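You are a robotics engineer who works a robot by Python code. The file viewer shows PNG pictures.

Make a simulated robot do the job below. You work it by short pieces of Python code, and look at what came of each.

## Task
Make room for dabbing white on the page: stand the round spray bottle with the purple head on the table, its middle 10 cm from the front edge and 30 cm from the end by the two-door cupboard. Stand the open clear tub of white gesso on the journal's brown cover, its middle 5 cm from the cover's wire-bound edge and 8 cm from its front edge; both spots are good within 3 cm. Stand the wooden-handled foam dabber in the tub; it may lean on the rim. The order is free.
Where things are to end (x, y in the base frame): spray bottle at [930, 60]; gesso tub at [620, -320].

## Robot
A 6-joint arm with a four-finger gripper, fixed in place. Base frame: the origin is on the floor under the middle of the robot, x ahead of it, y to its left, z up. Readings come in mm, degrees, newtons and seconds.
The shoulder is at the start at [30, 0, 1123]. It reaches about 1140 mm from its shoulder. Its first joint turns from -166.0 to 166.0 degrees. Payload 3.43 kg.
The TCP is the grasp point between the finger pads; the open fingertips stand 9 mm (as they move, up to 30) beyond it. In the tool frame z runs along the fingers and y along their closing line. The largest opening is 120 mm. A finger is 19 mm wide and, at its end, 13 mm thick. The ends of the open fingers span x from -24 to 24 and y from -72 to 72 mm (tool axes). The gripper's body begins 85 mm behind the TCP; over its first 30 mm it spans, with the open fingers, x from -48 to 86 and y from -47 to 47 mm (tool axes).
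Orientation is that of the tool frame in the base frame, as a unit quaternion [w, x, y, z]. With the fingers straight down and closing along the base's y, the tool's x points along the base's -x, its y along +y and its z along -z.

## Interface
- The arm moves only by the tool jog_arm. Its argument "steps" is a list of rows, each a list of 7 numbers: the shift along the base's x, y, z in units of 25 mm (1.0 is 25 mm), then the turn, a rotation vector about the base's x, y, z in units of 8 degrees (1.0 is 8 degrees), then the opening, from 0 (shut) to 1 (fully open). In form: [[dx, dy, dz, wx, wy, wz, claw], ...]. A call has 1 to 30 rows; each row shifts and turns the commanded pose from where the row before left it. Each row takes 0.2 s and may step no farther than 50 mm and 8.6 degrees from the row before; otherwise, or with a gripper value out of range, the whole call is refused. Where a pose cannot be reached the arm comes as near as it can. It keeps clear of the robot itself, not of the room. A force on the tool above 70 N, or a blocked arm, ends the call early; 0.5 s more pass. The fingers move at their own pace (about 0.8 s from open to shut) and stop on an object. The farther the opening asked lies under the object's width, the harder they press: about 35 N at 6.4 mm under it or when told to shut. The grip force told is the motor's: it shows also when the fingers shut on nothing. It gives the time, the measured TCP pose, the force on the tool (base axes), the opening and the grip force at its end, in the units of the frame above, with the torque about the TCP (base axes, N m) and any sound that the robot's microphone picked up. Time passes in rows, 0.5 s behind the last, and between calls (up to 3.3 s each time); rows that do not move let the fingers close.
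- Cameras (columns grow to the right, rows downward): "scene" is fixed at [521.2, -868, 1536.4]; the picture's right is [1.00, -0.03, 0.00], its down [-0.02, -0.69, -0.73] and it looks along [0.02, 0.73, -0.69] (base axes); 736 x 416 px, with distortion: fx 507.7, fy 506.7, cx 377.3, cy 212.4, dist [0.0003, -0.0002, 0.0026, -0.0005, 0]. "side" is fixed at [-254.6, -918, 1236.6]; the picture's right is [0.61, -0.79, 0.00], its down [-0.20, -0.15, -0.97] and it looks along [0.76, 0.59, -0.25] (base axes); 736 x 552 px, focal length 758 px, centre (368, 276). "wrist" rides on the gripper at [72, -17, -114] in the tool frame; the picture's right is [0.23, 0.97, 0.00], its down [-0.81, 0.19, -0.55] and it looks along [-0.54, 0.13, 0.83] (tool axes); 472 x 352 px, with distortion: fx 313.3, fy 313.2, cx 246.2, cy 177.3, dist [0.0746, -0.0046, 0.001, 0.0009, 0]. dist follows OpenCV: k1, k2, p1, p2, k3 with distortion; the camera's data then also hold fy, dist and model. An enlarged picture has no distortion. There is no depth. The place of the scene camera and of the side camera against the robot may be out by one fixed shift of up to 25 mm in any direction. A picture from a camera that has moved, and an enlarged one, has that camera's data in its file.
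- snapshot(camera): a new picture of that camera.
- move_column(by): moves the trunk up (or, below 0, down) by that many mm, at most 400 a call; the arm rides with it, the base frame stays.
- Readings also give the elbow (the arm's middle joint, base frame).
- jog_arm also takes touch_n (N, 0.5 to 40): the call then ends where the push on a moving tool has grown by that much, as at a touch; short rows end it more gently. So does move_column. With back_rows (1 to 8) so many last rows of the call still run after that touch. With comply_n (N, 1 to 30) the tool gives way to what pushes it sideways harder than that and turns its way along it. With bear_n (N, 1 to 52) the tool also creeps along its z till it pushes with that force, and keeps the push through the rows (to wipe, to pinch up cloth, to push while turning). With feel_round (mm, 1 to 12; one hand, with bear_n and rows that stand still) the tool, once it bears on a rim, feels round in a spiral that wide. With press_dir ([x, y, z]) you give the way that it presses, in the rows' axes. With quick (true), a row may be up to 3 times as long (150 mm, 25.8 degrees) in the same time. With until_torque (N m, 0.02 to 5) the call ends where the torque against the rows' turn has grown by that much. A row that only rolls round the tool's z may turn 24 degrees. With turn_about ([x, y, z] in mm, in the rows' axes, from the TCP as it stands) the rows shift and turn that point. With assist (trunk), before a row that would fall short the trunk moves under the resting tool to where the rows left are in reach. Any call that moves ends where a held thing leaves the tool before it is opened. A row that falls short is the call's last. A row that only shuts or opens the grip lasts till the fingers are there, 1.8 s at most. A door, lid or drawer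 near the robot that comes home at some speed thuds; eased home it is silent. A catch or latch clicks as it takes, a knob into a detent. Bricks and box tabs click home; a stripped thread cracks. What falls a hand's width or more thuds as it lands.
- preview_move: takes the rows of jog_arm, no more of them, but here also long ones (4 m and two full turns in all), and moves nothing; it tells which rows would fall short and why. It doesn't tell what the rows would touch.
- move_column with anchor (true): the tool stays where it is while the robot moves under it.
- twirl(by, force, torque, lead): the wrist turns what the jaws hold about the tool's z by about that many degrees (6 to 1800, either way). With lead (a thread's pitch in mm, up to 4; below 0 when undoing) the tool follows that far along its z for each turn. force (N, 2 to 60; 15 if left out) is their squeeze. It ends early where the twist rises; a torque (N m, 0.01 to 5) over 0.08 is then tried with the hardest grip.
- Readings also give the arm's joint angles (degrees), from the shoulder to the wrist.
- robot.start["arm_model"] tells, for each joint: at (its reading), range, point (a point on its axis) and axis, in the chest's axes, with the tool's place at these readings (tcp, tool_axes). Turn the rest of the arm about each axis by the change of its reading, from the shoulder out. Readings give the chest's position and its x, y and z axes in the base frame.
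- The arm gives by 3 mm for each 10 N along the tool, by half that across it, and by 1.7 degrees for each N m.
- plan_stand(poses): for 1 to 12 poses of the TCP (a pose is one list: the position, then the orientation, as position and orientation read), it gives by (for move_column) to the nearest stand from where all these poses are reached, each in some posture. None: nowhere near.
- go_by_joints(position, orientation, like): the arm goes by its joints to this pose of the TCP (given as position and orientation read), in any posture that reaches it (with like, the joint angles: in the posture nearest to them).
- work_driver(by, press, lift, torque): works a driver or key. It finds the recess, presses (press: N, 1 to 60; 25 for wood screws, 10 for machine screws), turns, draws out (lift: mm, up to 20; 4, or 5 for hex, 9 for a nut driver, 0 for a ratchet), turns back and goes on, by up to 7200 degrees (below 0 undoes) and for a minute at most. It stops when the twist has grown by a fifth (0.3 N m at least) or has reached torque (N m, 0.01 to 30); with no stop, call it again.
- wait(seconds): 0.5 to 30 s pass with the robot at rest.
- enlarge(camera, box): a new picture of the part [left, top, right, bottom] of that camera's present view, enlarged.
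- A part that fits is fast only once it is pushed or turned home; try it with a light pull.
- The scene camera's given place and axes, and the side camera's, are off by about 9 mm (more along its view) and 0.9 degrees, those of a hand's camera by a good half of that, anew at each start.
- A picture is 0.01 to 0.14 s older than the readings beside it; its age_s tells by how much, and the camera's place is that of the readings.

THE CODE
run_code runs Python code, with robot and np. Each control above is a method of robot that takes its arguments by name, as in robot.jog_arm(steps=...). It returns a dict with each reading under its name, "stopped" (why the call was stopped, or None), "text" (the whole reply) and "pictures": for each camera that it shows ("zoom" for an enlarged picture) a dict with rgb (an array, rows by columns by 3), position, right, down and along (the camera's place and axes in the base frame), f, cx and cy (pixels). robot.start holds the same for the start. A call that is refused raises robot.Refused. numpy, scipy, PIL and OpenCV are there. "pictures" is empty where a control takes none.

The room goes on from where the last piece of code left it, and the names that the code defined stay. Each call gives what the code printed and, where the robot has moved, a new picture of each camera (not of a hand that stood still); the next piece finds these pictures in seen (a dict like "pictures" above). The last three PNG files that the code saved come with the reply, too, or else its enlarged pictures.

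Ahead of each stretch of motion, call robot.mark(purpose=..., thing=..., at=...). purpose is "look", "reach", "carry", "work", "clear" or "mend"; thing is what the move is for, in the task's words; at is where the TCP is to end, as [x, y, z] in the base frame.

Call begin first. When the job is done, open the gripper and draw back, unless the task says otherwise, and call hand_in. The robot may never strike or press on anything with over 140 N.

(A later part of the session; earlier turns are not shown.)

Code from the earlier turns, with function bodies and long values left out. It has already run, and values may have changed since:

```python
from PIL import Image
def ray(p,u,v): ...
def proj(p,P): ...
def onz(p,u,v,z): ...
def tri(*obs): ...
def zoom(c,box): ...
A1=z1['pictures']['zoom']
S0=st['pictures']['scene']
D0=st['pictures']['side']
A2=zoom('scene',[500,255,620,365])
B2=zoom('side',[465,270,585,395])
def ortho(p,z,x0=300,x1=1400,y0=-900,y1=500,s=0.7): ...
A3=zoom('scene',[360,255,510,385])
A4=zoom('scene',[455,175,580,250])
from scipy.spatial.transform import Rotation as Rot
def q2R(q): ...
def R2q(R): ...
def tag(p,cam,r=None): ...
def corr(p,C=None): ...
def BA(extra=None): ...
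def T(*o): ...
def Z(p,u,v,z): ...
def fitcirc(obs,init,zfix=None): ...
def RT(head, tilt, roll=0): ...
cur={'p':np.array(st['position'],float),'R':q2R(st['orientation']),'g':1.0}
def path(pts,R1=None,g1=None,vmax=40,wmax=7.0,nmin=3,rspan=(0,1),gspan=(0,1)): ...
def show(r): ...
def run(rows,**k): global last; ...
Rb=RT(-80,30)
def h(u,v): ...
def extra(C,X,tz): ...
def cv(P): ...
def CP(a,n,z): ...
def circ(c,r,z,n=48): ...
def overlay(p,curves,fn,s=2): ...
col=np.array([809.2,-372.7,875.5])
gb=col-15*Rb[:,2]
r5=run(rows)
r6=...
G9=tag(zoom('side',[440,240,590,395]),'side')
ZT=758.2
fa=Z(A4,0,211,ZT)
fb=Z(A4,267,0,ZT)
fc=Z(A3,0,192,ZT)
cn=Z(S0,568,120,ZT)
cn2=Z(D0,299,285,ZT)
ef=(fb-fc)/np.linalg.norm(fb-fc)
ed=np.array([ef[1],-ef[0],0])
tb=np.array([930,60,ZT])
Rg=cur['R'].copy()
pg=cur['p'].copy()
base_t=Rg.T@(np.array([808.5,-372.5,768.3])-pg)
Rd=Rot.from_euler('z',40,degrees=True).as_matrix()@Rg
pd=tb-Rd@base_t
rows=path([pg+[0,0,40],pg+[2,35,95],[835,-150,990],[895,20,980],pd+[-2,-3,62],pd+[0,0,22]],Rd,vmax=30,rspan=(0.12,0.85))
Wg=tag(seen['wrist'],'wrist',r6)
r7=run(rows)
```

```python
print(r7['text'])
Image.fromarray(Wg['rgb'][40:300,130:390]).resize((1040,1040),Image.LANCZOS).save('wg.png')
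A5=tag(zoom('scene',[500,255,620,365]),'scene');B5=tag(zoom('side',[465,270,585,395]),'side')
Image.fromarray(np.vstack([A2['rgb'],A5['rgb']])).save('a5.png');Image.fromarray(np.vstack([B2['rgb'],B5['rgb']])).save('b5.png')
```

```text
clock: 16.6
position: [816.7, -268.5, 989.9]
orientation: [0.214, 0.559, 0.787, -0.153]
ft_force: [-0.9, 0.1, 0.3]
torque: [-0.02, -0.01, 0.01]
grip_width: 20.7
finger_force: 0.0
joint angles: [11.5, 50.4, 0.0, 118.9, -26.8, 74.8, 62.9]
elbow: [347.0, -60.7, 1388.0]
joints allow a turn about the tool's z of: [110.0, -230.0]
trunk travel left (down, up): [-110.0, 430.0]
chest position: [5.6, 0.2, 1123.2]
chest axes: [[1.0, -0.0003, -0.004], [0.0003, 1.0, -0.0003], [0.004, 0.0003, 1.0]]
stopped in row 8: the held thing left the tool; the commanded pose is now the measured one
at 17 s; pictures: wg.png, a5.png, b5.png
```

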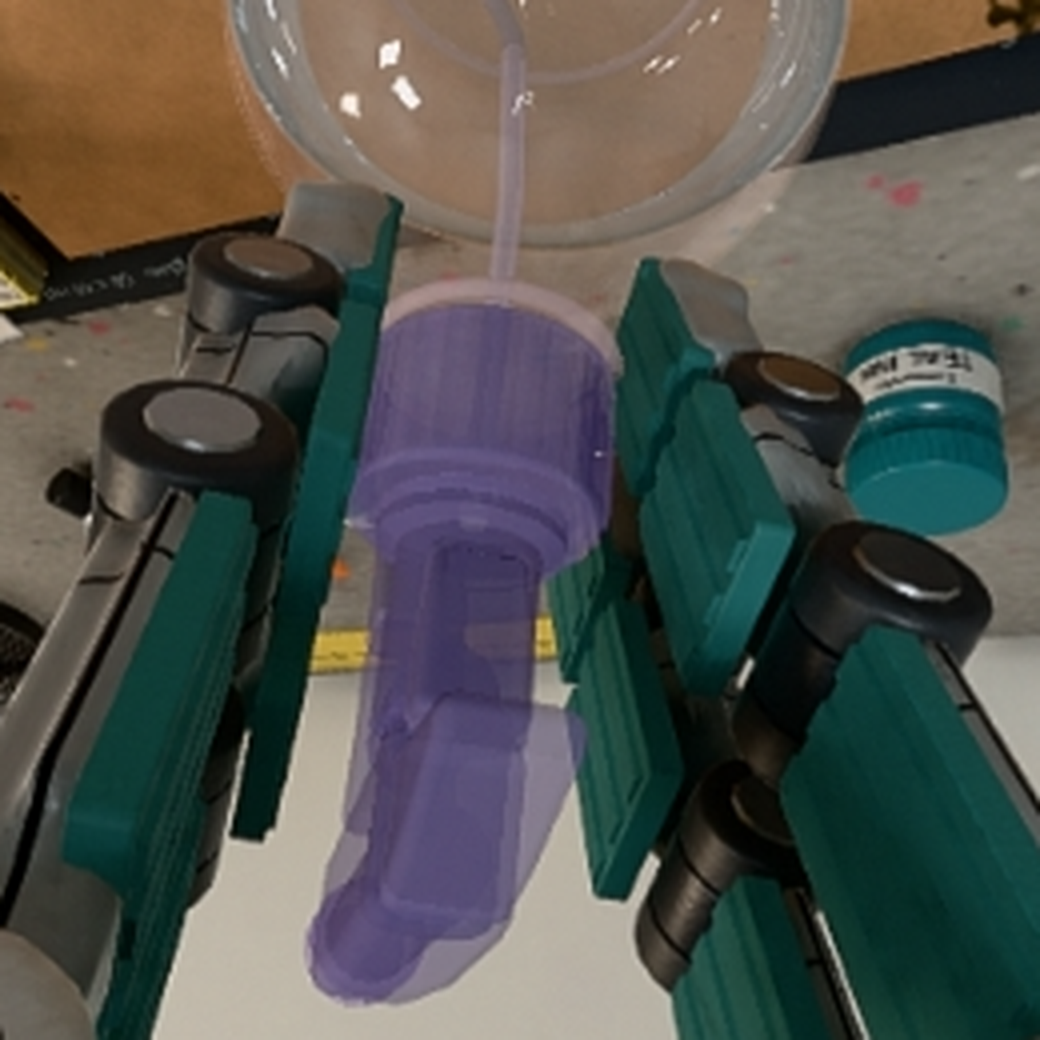

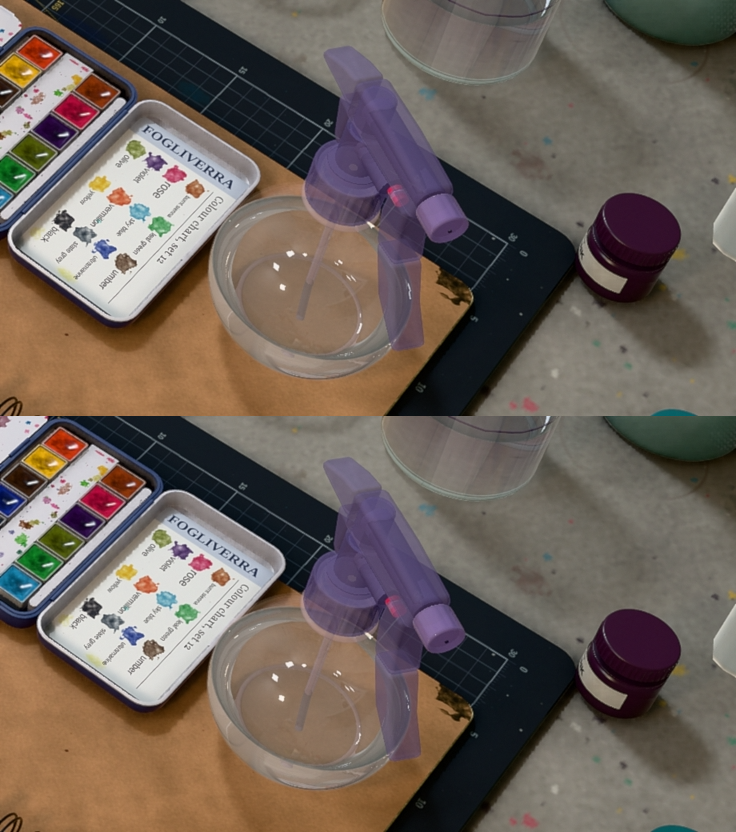

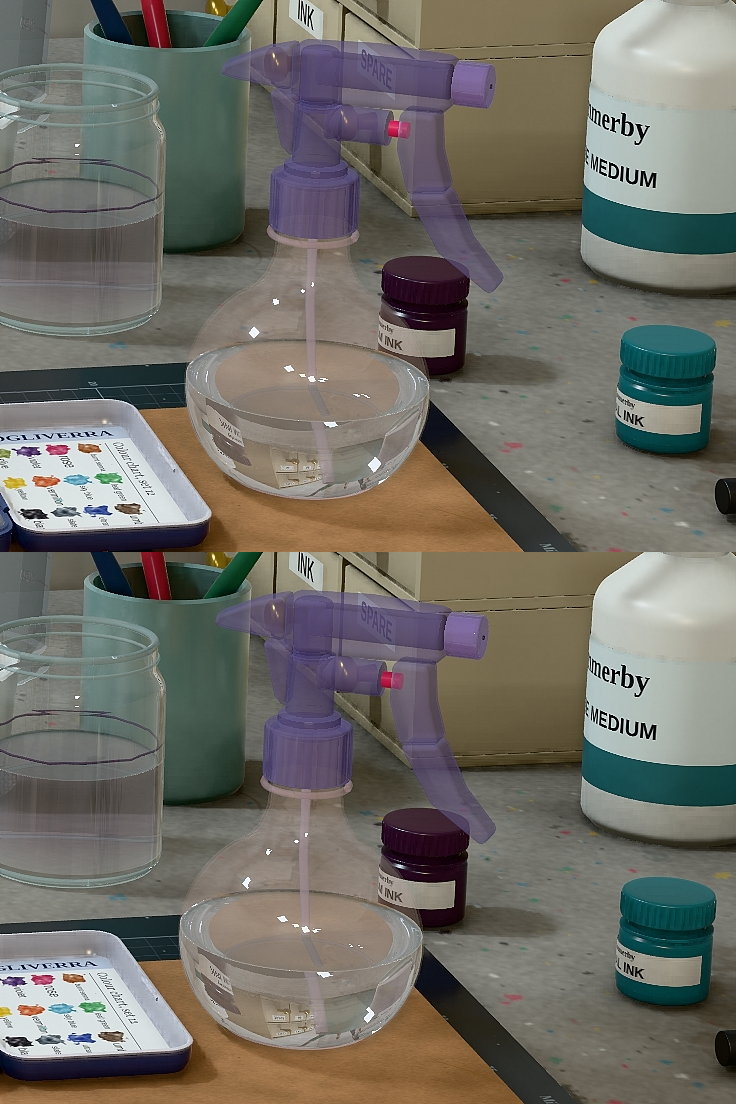

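```python
def pads(p,R,w,tip=29.5):
    out=[]
    for sy in (-1,1):
        for xa,xb in ((5,24),(-24,-5)):
            for za,zb in ((tip-30,tip),(tip-67,tip-37)):
                c=np.array([[xa,sy*w/2,za],[xb,sy*w/2,za],[xb,sy*w/2,zb],[xa,sy*w/2,zb],[xa,sy*w/2,za]])
                out.append(p+np.vstack([np.linspace(c[i],c[i+1],14) for i in range(4)])@R.T)
    return out
overlay(Wg,pads(pg,Rg,30.2)+[circ(col,16,864),circ(col,16,885)],'wg.png',3)
overlay(G9,pads(pg,Rg,30.2)[:4]+[circ(col,16,864),circ(col,16,885)],'g9.png',2)
W12=tag(robot.snapshot(camera='wrist')['pictures']['wrist'],'wrist',r7)
overlay(W12,pads(cur['p'],cur['R'],20.7),'w12.png',2)
print('nozzle',T((A5,447,642-416),(B5,485,638-552)),'pink',T((A5,394,604-416),(B5,393,680-552)),'tail',T((A5,338,460-416),(B5,217,619-552)),T((A2,338,49),(B2,223,68)))
```

```text
nozzle (array([ 819.9, -430.5,  924.4]), [0.1, 0.1]) pink (array([ 813.5, -399. ,  905.6]), [0.6, 0.6]) tail (array([ 805.1, -333.3,  919.2]), [0.2, 0.2]) (array([ 804.2, -336.2,  919.4]), [0.2, 0.2])
at 17 s; pictures: wg.png, g9.png, w12.png
```

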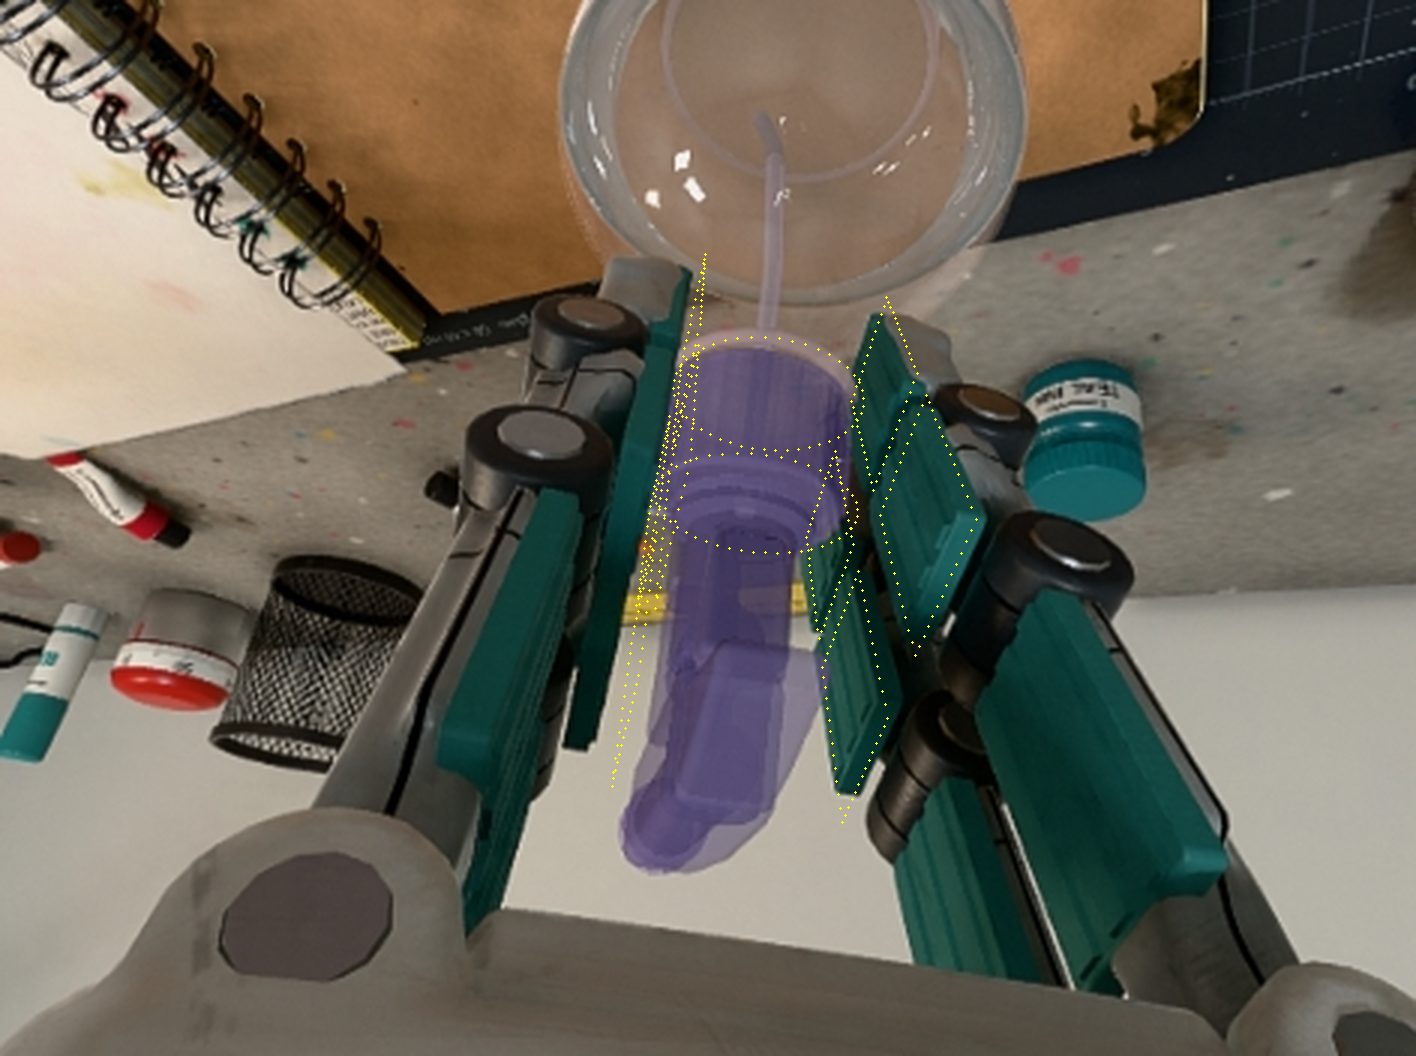

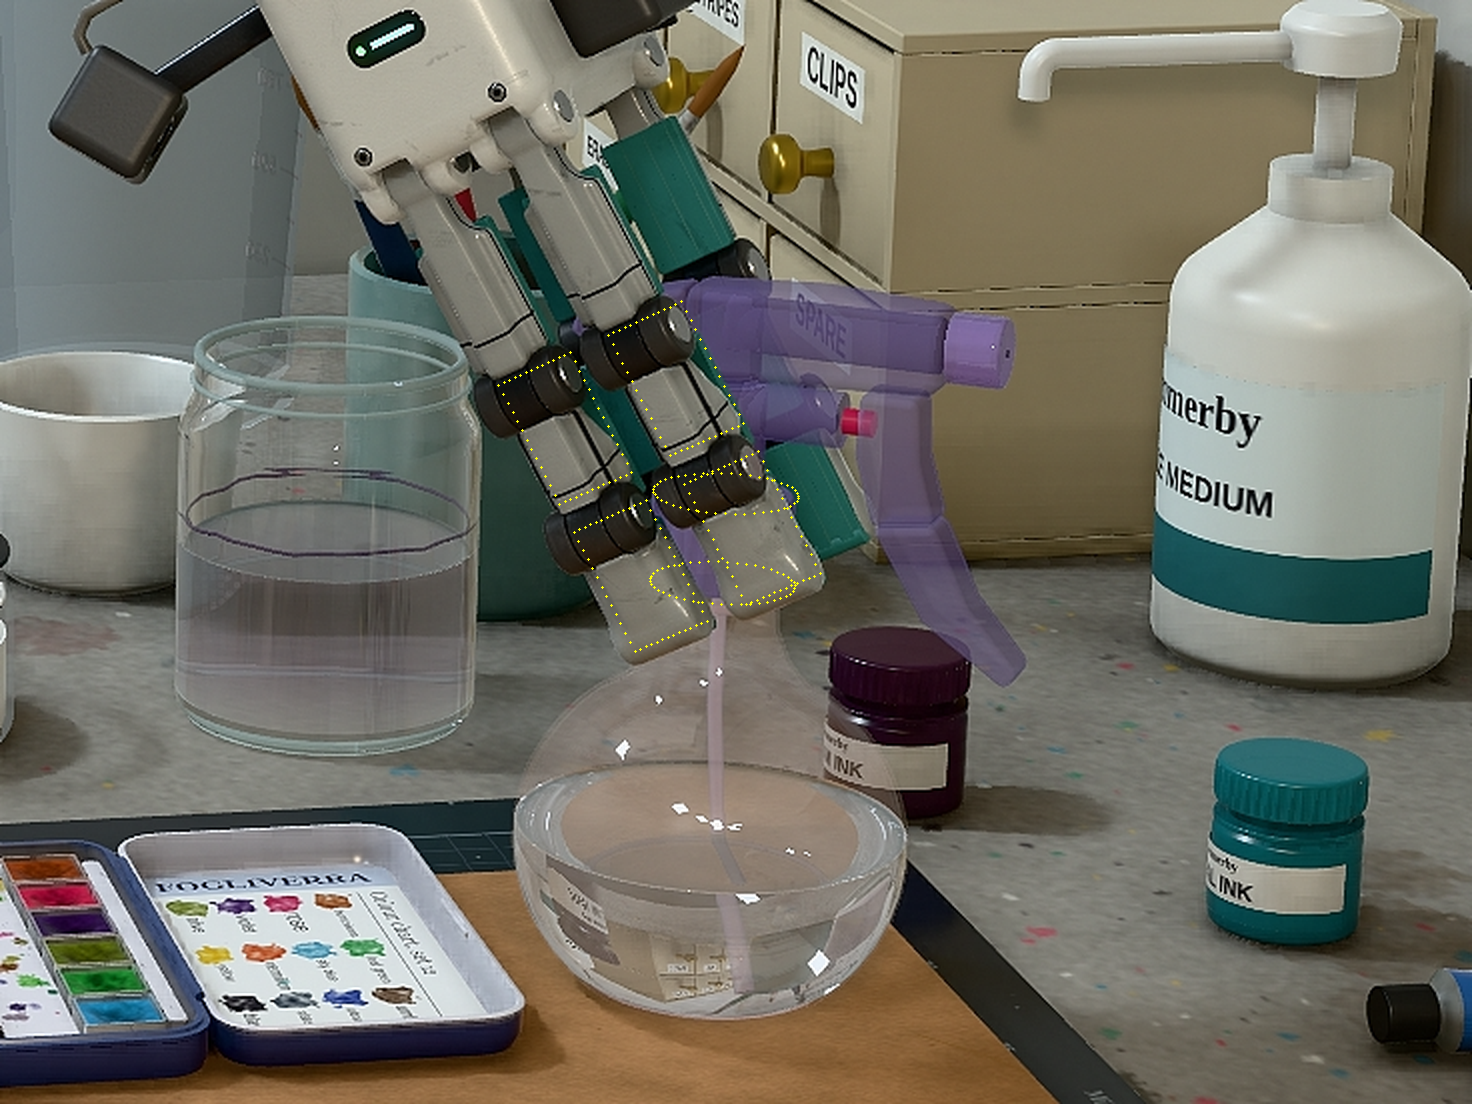

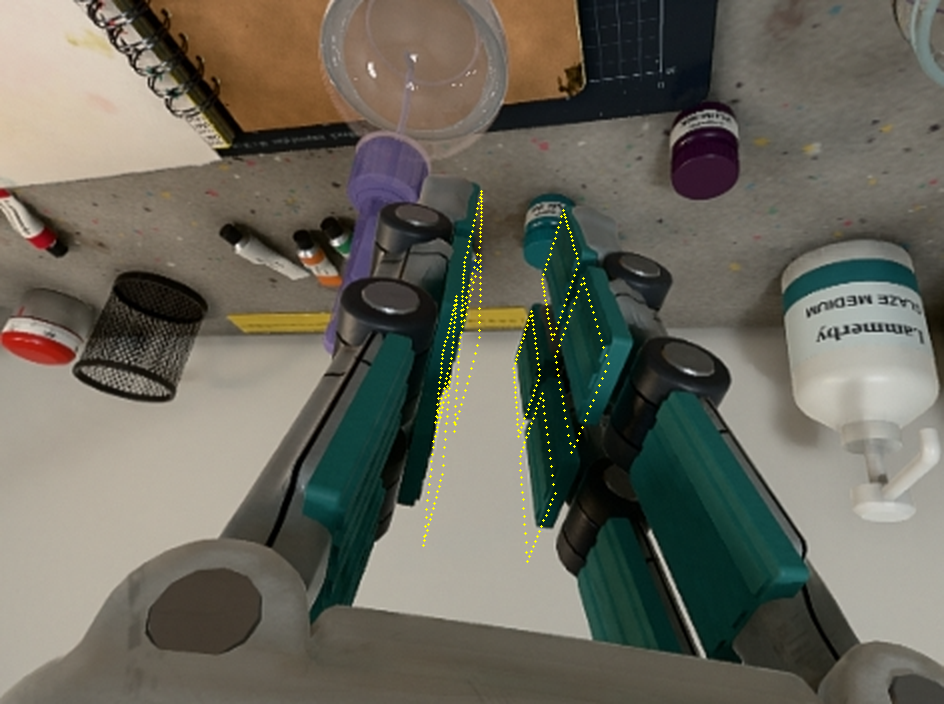

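```python
Rb=RT(-81.3,30);hd=np.array([np.cos(np.radians(-81.3)),np.sin(np.radians(-81.3)),0])
ax=np.array([810.2,-369.8,0]);pc=ax-3*hd+[0,0,914.5];gb=pc-14.5*Rb[:,2]
rows=path([gb-65*Rb[:,2]-8*hd,gb],Rb,0.45,vmax=20,rspan=(0,0.5),gspan=(0,0.3))
robot.mark(purpose='mend',thing='spray bottle',at=[float(a) for a in gb.round()])
r8=run(rows);print(gb)
G13=tag(zoom('side',[440,240,590,395]),'side');G14=tag(zoom('scene',[480,230,640,365]),'scene')
```

```text
{'stopped': None, 'clock': 18.7, 'position': [808.4, -357.7, 925.4], 'orientation': [0.196, 0.627, 0.735, -0.168], 'ft_force': [-0.5, 0.6, 0.0], 'torque': [-0.03, -0.02, 0.01], 'grip_width': 53.9, 'finger_force': 0.1, 'joint angles': [17.5, 59.7, 0.0, 120.0, -27.2, 77.1, 66.6]}
["joints allow a turn about the tool's z of: [100.0, -240.0]"]
[ 808.65  -359.668  927.057]
at 19 s; pictures: scene, wrist, side, 124_zoom.png, 125_zoom.png
```

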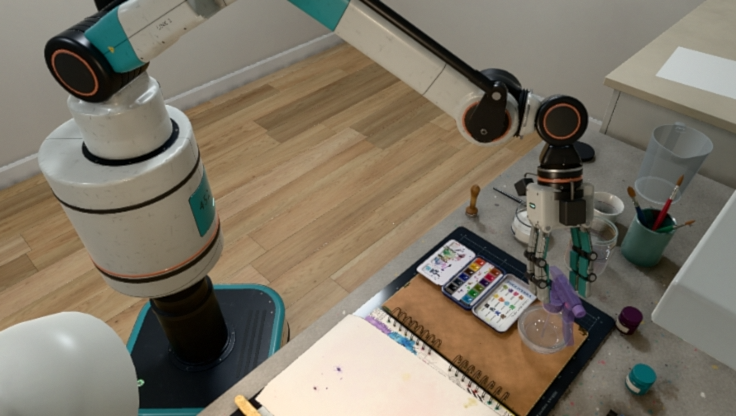

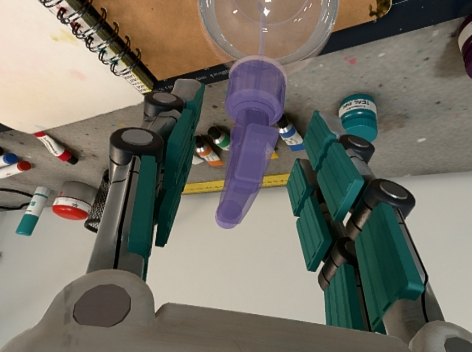

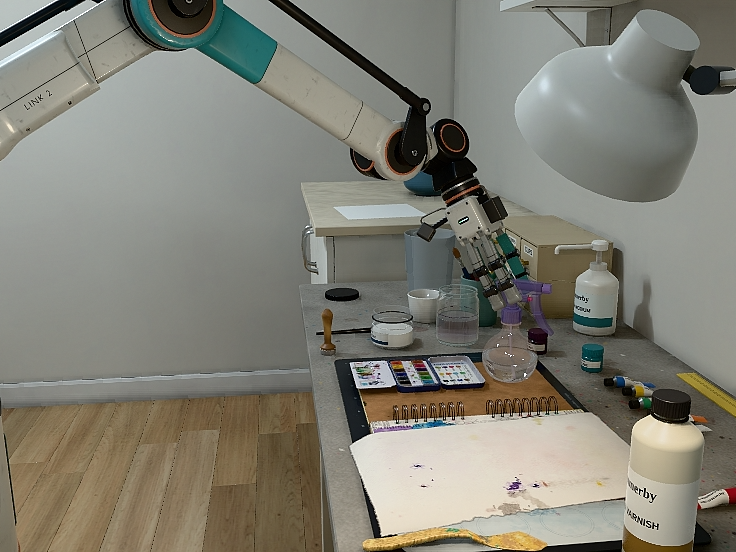

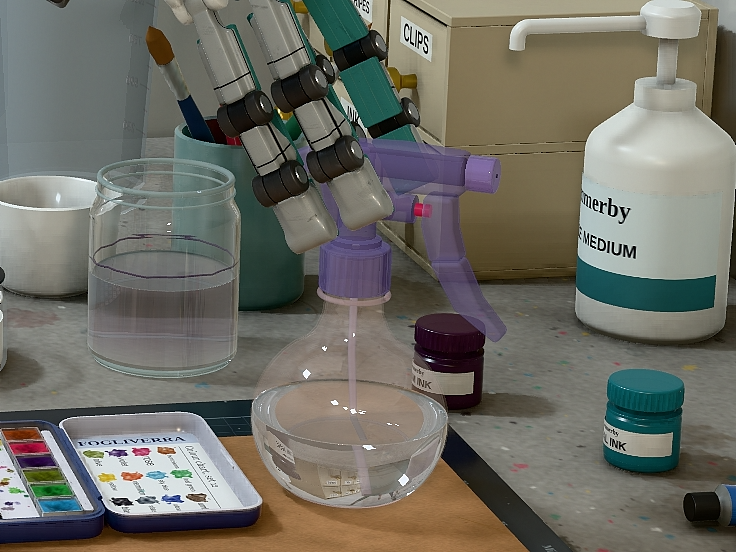

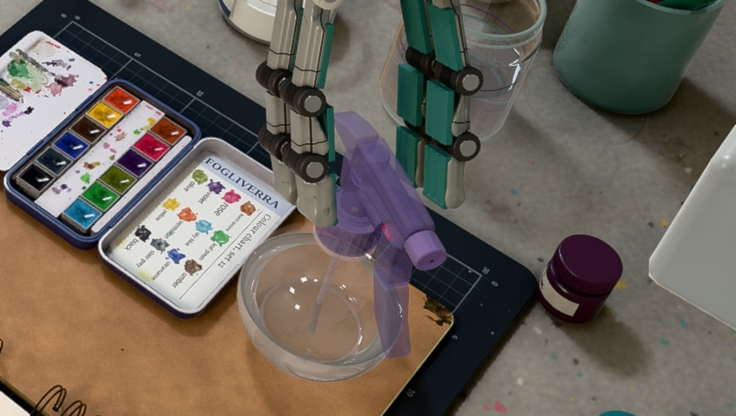

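```python
overlay(B5,pads(cur['p'],cur['R'],17)[:4],'b5.png',2)
W13=tag(seen['wrist'],'wrist',r8)
overlay(W13,pads(cur['p'],cur['R'],54)+[circ(ax,16,864),circ(ax,16,885),np.linspace(ax-36*hd+[0,0,920],ax+61*hd+[0,0,924],20)],'w13.png',3)
```

```text
at 19 s; pictures: b5.png, w13.png
```

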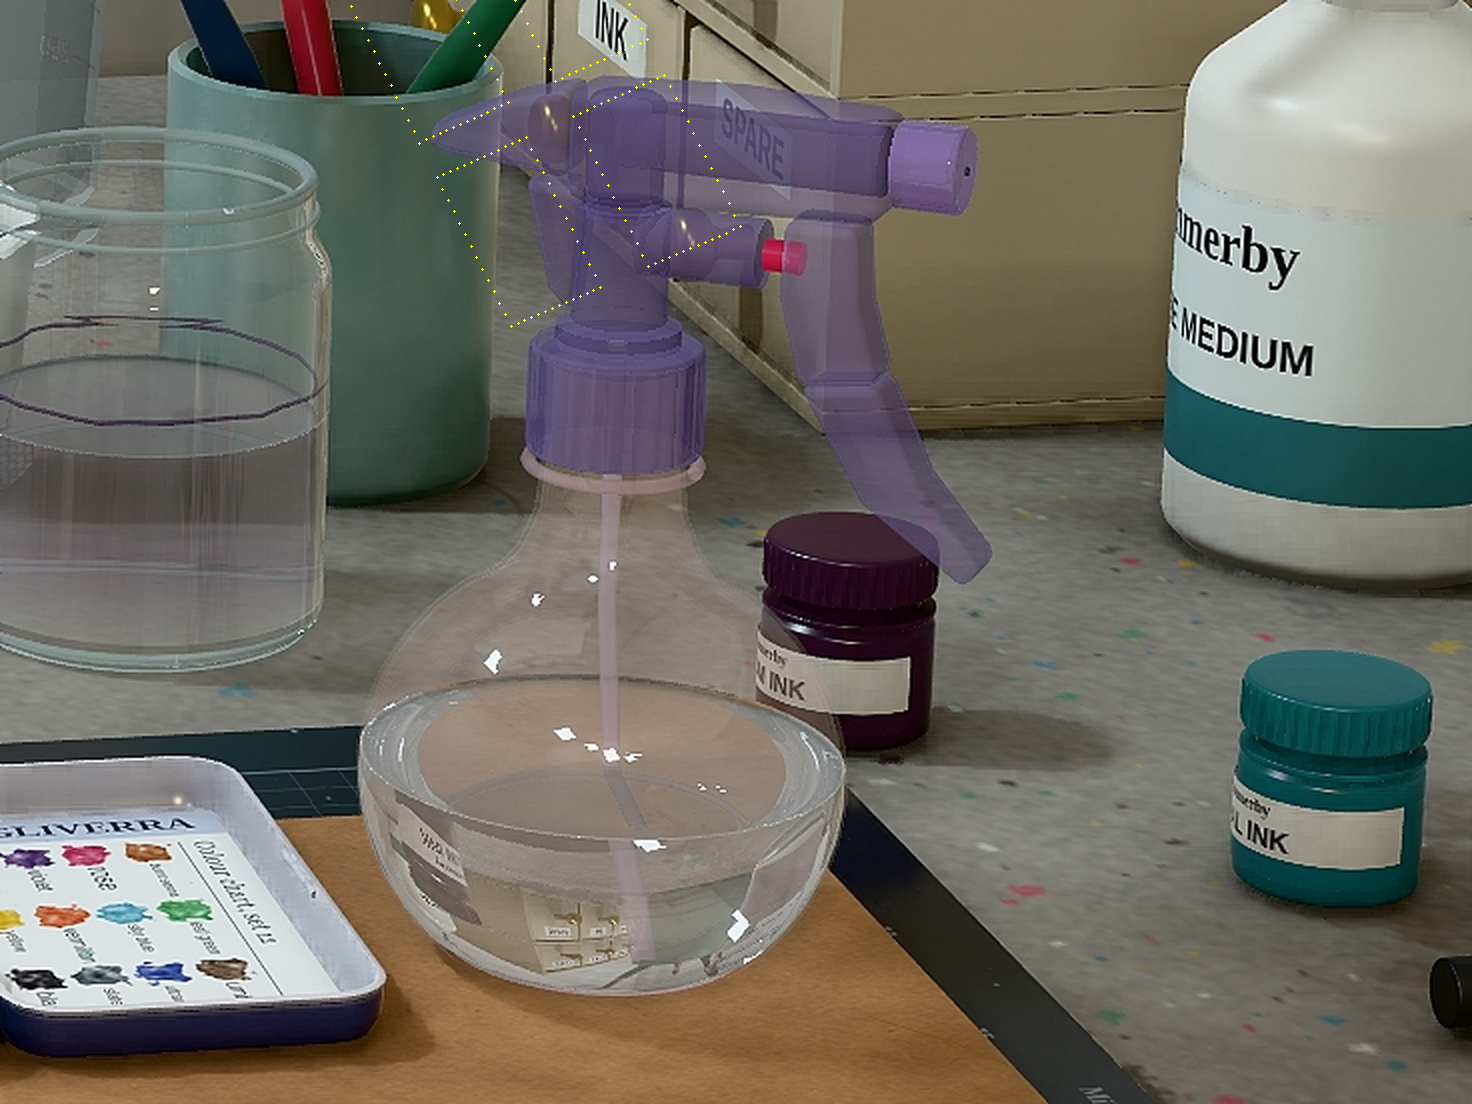

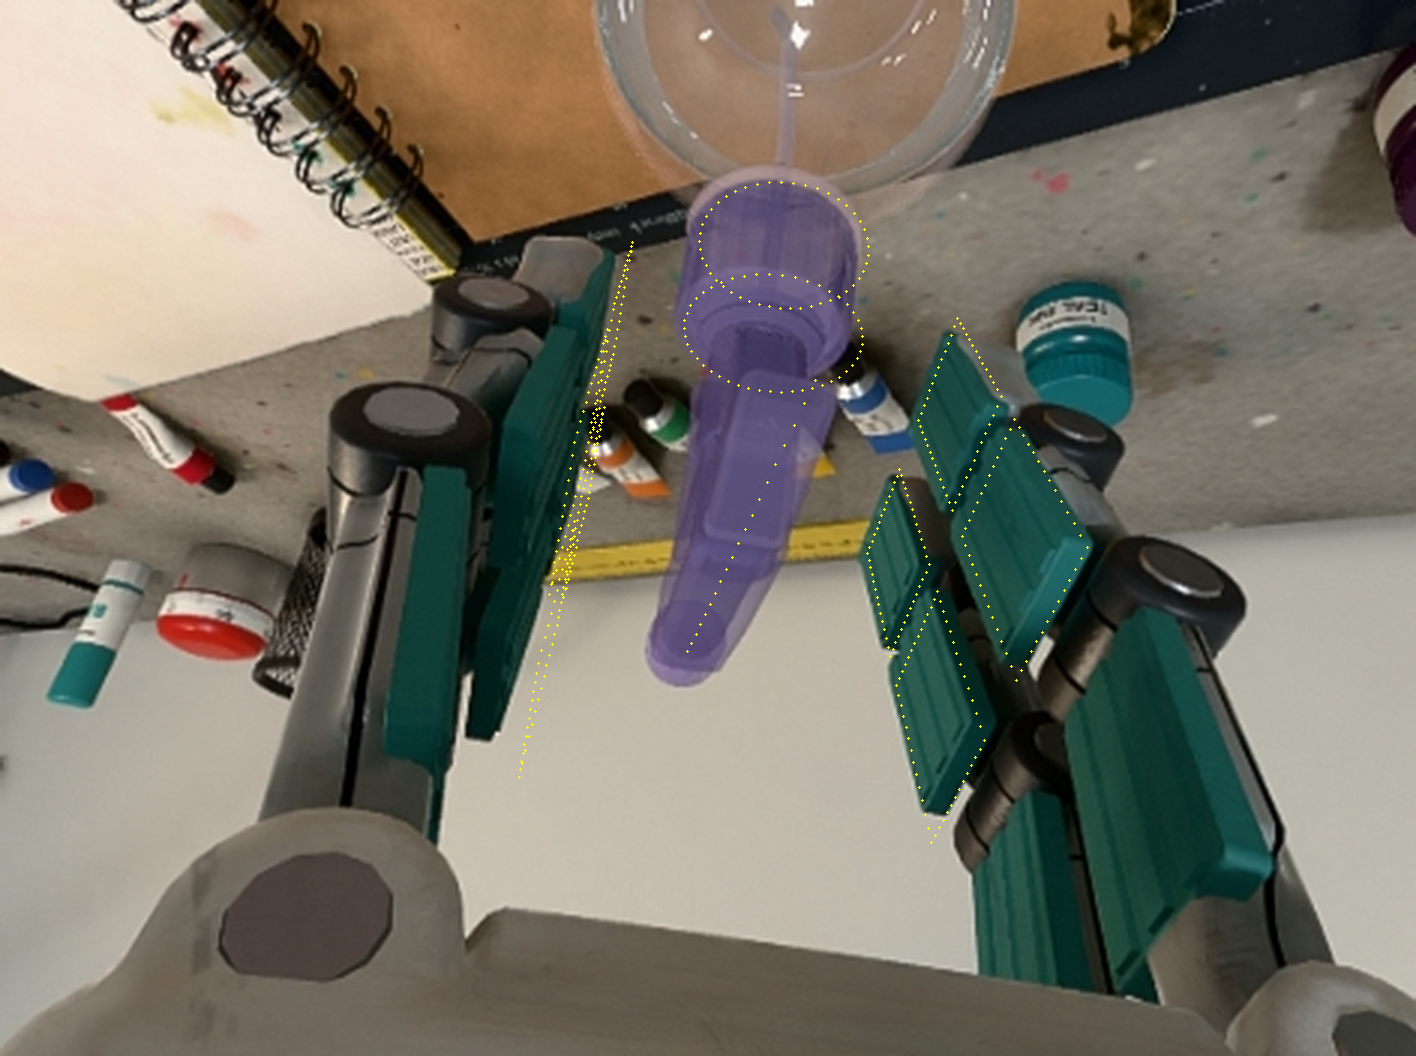

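```python
r9=run([[0,0,0,0,0,0,g] for g in (0.33,0.22,0.12,0.0,0.0,0.0)])
pg=cur['p'].copy();Rg=cur['R'].copy()
Wg2=tag(robot.snapshot(camera='wrist')['pictures']['wrist'],'wrist',r9)
if 9<r9['grip_width']<25:
    robot.mark(purpose='carry',thing='spray bottle',at=[921.,64.,916.])
    r10=run(path([pg+[0,0,28]],vmax=9)+[[0,0,0,0,0,0,0.]]*2)
G13=tag(zoom('side',[440,240,590,395]),'side')
Image.fromarray(np.hstack([Wg2['rgb'],robot.snapshot(camera='wrist')['pictures']['wrist']['rgb']])).save('cmp.png')
Image.fromarray(G13['rgb']).save('g13.png')
```

```text
{'stopped': None, 'clock': 21.1, 'position': [808.8, -357.2, 925.2], 'orientation': [0.196, 0.628, 0.734, -0.165], 'ft_force': [-0.3, -0.4, -0.7], 'torque': [-0.06, -0.1, -0.02], 'grip_width': 17.5, 'finger_force': 34.3, 'joint angles': [17.6, 59.5, 0.0, 120.2, -27.0, 76.7, 66.8]}
['mean force: [0.04, 0.06, 0.06]', "joints allow a turn about the tool's z of: [100.0, -240.0]"]
{'stopped': None, 'clock': 22.6, 'position': [808.6, -358.6, 954.3], 'orientation': [0.198, 0.627, 0.734, -0.168], 'ft_force': [0.0, -1.2, -2.1], 'torque': [-0.01, 0.03, 0.02], 'grip_width': 17.5, 'finger_force': 34.7, 'joint angles': [17.5, 57.5, 0.0, 117.6, -27.3, 76.9, 66.8]}
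['mean force: [0.13, 0.2, -2.1]', "joints allow a turn about the tool's z of: [100.0, -240.0]"]
at 23 s; pictures: scene, wrist, side, cmp.png, g13.png
```

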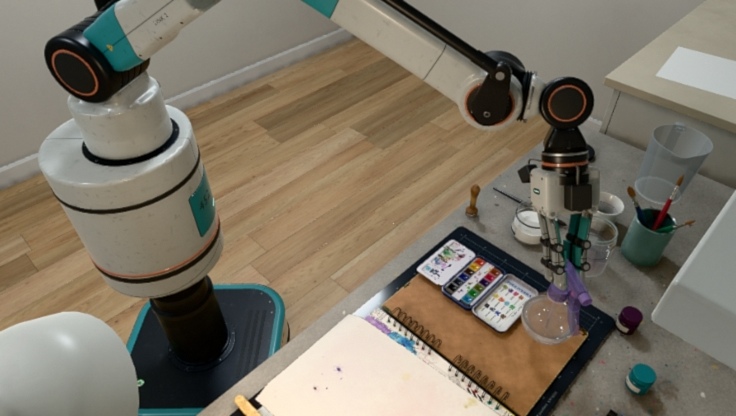

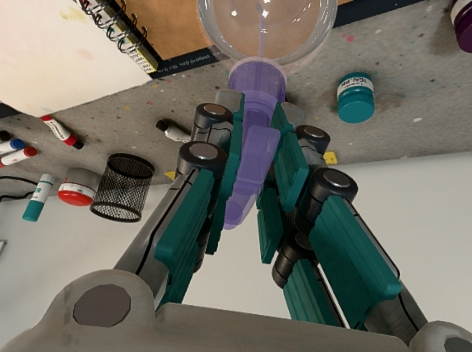

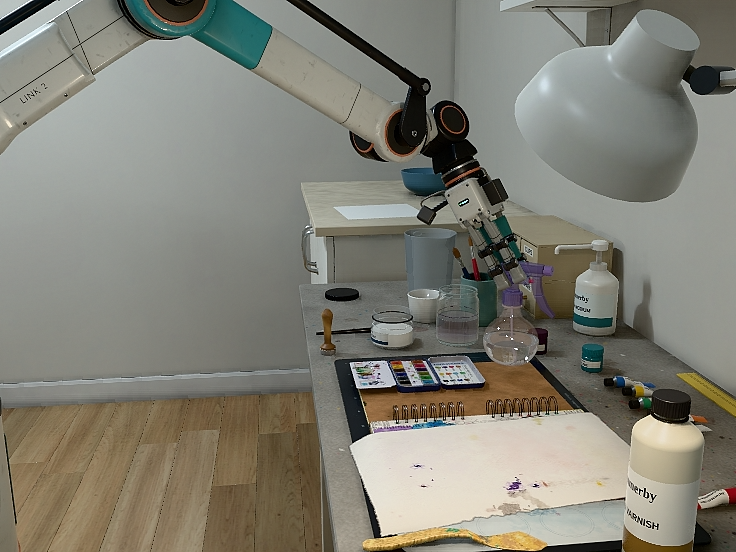

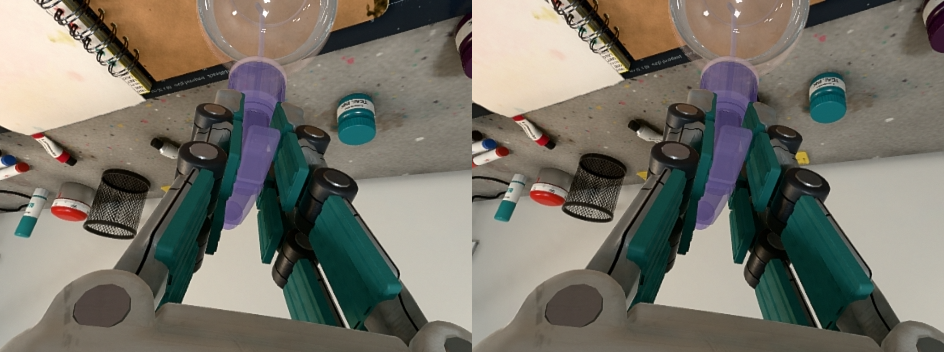

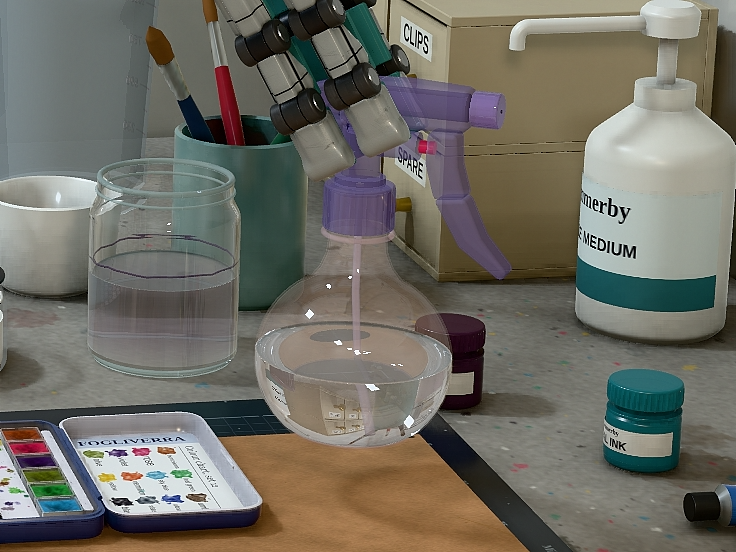

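```python
tb=np.array([929,58,ZT])
base_t=Rg.T@(np.array([809.3,-369.5,768.3])-pg)
Rd=Rot.from_euler('z',45,degrees=True).as_matrix()@Rg
pd=tb-Rd@base_t;print(pd)
rows=path([[812,-315,1002],[832,-160,1018],[893,22,1010],pd+[-2,-3,58],pd+[0,0,16]],Rd,vmax=28,rspan=(0.05,0.85))
pv=robot.preview_move(steps=rows)['text'];print(len(rows),pv)
if 'every row' in pv:
    robot.mark(purpose='carry',thing='spray bottle',at=[float(a) for a in pd.round()])
    r11=run(rows)
G11=tag(zoom('side',[300,200,450,360]),'side');G12=tag(zoom('scene',[460,90,620,250]),'scene')
```

```text
[919.949  66.344 915.1  ]
22 every row is in reach
{'stopped': None, 'clock': 27.9, 'position': [920.3, 66.5, 930.1], 'orientation': [0.241, 0.301, 0.919, -0.079], 'ft_force': [0.9, -0.4, -2.3], 'torque': [0.05, 0.01, 0.01], 'grip_width': 17.5, 'finger_force': 34.5, 'joint angles': [-9.8, 60.5, 0.0, 118.1, -22.1, 70.0, 50.1]}
["joints allow a turn about the tool's z of: [120.0, -220.0]"]
at 28 s; pictures: scene, wrist, side, 135_zoom.png, 136_zoom.png
```

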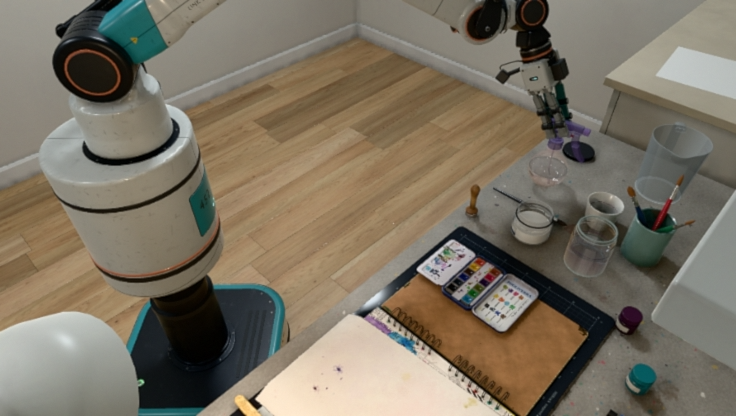

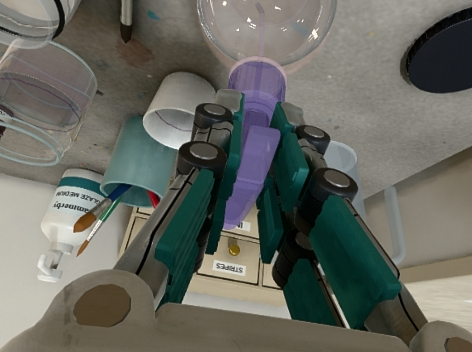

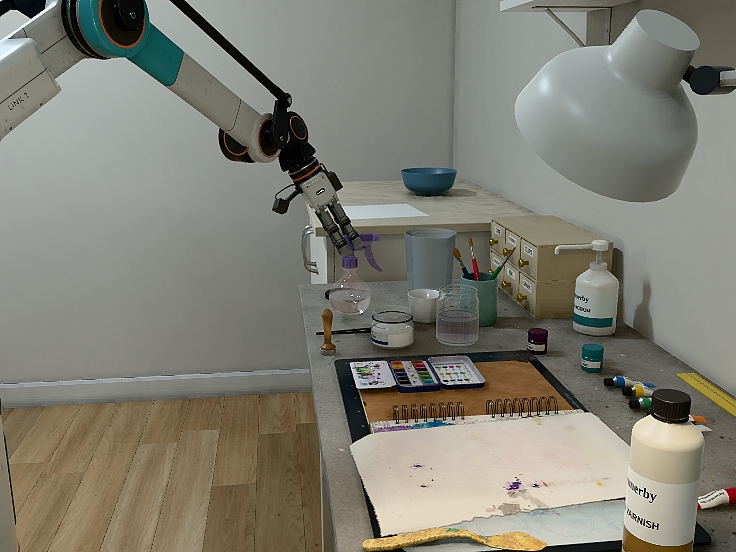

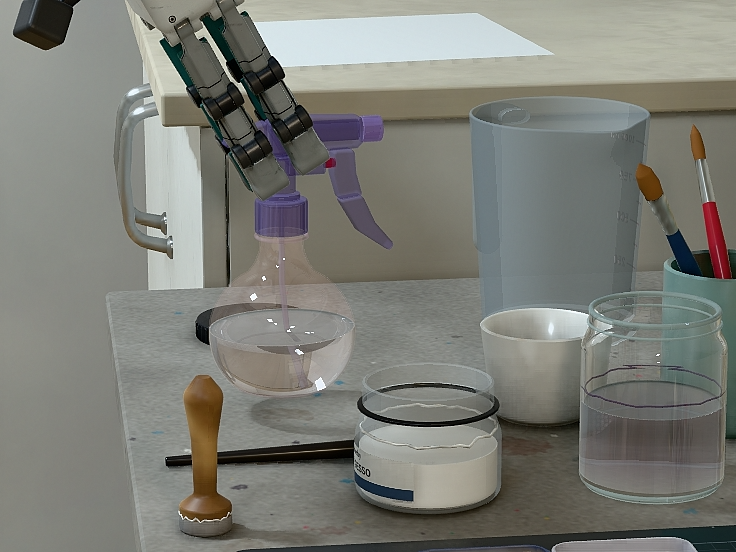

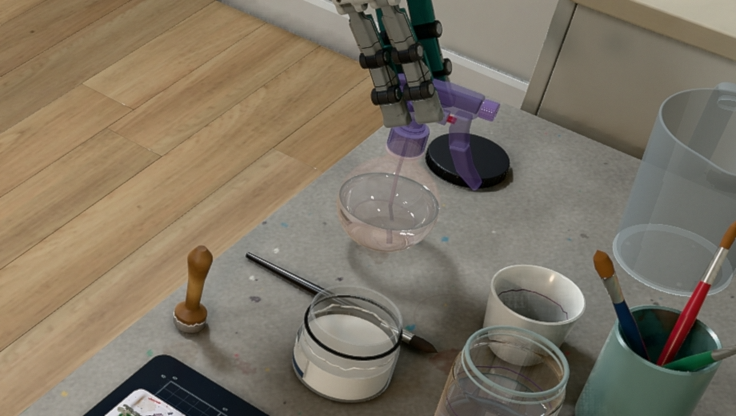

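```python
r12=run([[0,0,-d/25,0,0,0,0.] for d in (3,4,3,2,1.5,1.5,1.2,1.2,1.2,1.2,1.2)],touch_n=2.5)
print(r12['text'])
```

```text
{'stopped': "stopped in row 9: the force on the tool changed by as much as was asked; the commanded pose now lies on the row's line, as far along as the tool got", 'clock': 30.3, 'position': [919.5, 66.7, 915.2], 'orientation': [0.241, 0.301, 0.919, -0.079], 'ft_force': [0.0, -0.1, -0.7], 'torque': [0.04, -0.01, 0.0], 'grip_width': 17.5, 'finger_force': 34.3, 'joint angles': [-9.7, 61.6, 0.0, 119.5, -22.1, 69.9, 50.0]}
["joints allow a turn about the tool's z of: [120.0, -220.0]", "stopped in row 9: the force on the tool changed by as much as was asked; the commanded pose now lies on the row's line, as far along as the tool got"]
clock: 30.3
position: [919.5, 66.7, 915.2]
orientation: [0.241, 0.301, 0.919, -0.079]
ft_force: [0.0, -0.1, -0.7]
torque: [0.04, -0.01, 0.0]
grip_width: 17.5
finger_force: 34.3
joint angles: [-9.7, 61.6, 0.0, 119.5, -22.1, 69.9, 50.0]
elbow: [391.6, 59.5, 1320.0]
joints allow a turn about the tool's z of: [120.0, -220.0]
trunk travel left (down, up): [-110.0, 430.0]
chest position: [4.9, 1.2, 1122.1]
chest axes: [[1.0, 0.0, -0.0045], [0.0, 1.0, -0.0012], [0.0045, 0.0012, 1.0]]
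stopped in row 9: the force on the tool changed by as much as was asked; the commanded pose now lies on the row's line, as far along as the tool got
at 30 s; pictures: scene, wrist, side
```

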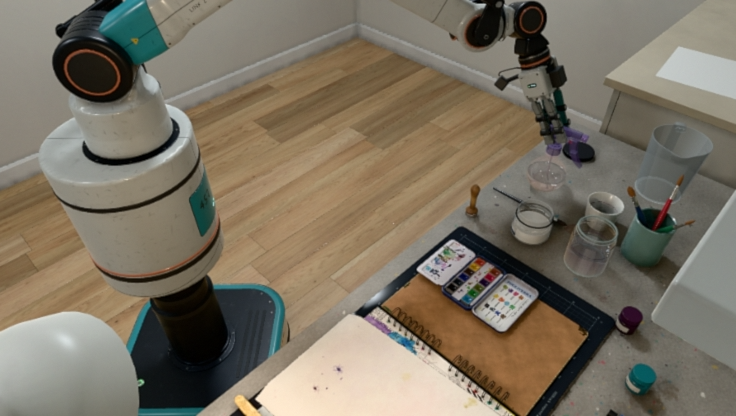

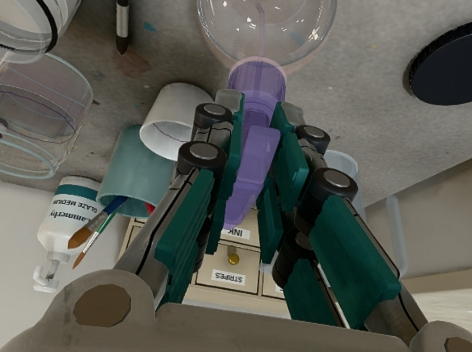

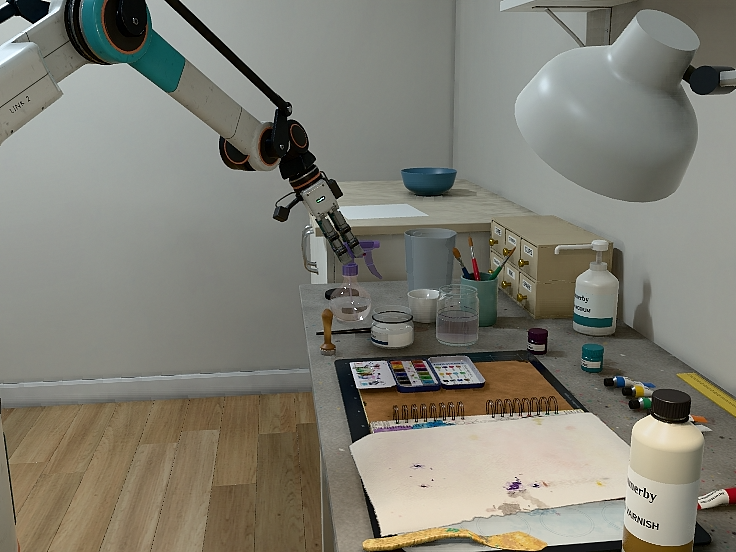

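```python
tz=cur['R'][:,2].copy();pp=cur['p'].copy()
tub=np.array([857,-99.3,0]);Rtub=RT(15,0)
cur['g']=0.42
rows=path([pp-50*tz,pp-82*tz+[-6,-12,0],[852,-30,975],tub+[-3,0,895]],Rtub,0.92,vmax=30,rspan=(0.25,0.97),gspan=(0.2,0.9))
op=[[0,0,0,0,0,0,g] for g in (0.2,0.32,0.42,0.42)]
pv=robot.preview_move(steps=op+rows)['text'];print(len(rows),pv)
if 'every row' in pv:
    robot.mark(purpose='clear',thing='spray bottle',at=[float(a) for a in (pp-82*tz).round()])
    r13=run(op)
    robot.mark(purpose='reach',thing='gesso tub',at=[857.,-99.,797.])
    r14=run(rows)
    W14=tag(robot.snapshot(camera='wrist')['pictures']['wrist'],'wrist',r14)
    overlay(W14,[circ(tub,35.5,822.4),circ(tub,38.5,759.4)],'w14.png',3)
```

```text
15 every row is in reach
{'stopped': None, 'clock': 32.0, 'position': [919.6, 66.5, 915.2], 'orientation': [0.243, 0.302, 0.918, -0.08], 'ft_force': [-0.8, -0.4, -0.5], 'torque': [0.02, 0.04, -0.01], 'grip_width': 50.5, 'finger_force': 0.0, 'joint angles': [-9.8, 61.6, 0.0, 119.7, -22.3, 69.6, 50.2]}
['mean force: [-0.05, -0.08, -0.01]', "joints allow a turn about the tool's z of: [120.0, -220.0]"]
{'stopped': None, 'clock': 36.2, 'position': [854.4, -99.3, 895.4], 'orientation': [-0.001, -0.129, 0.992, -0.001], 'ft_force': [0.3, -0.2, -0.9], 'torque': [-0.05, -0.01, -0.01], 'grip_width': 110.6, 'finger_force': 0.0, 'joint angles': [6.9, 64.7, 0.0, 114.2, 0.0, 89.9, -21.7]}
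["joints allow a turn about the tool's z of: [190.0, -150.0]"]
at 36 s; pictures: scene, wrist, side, w14.png
```

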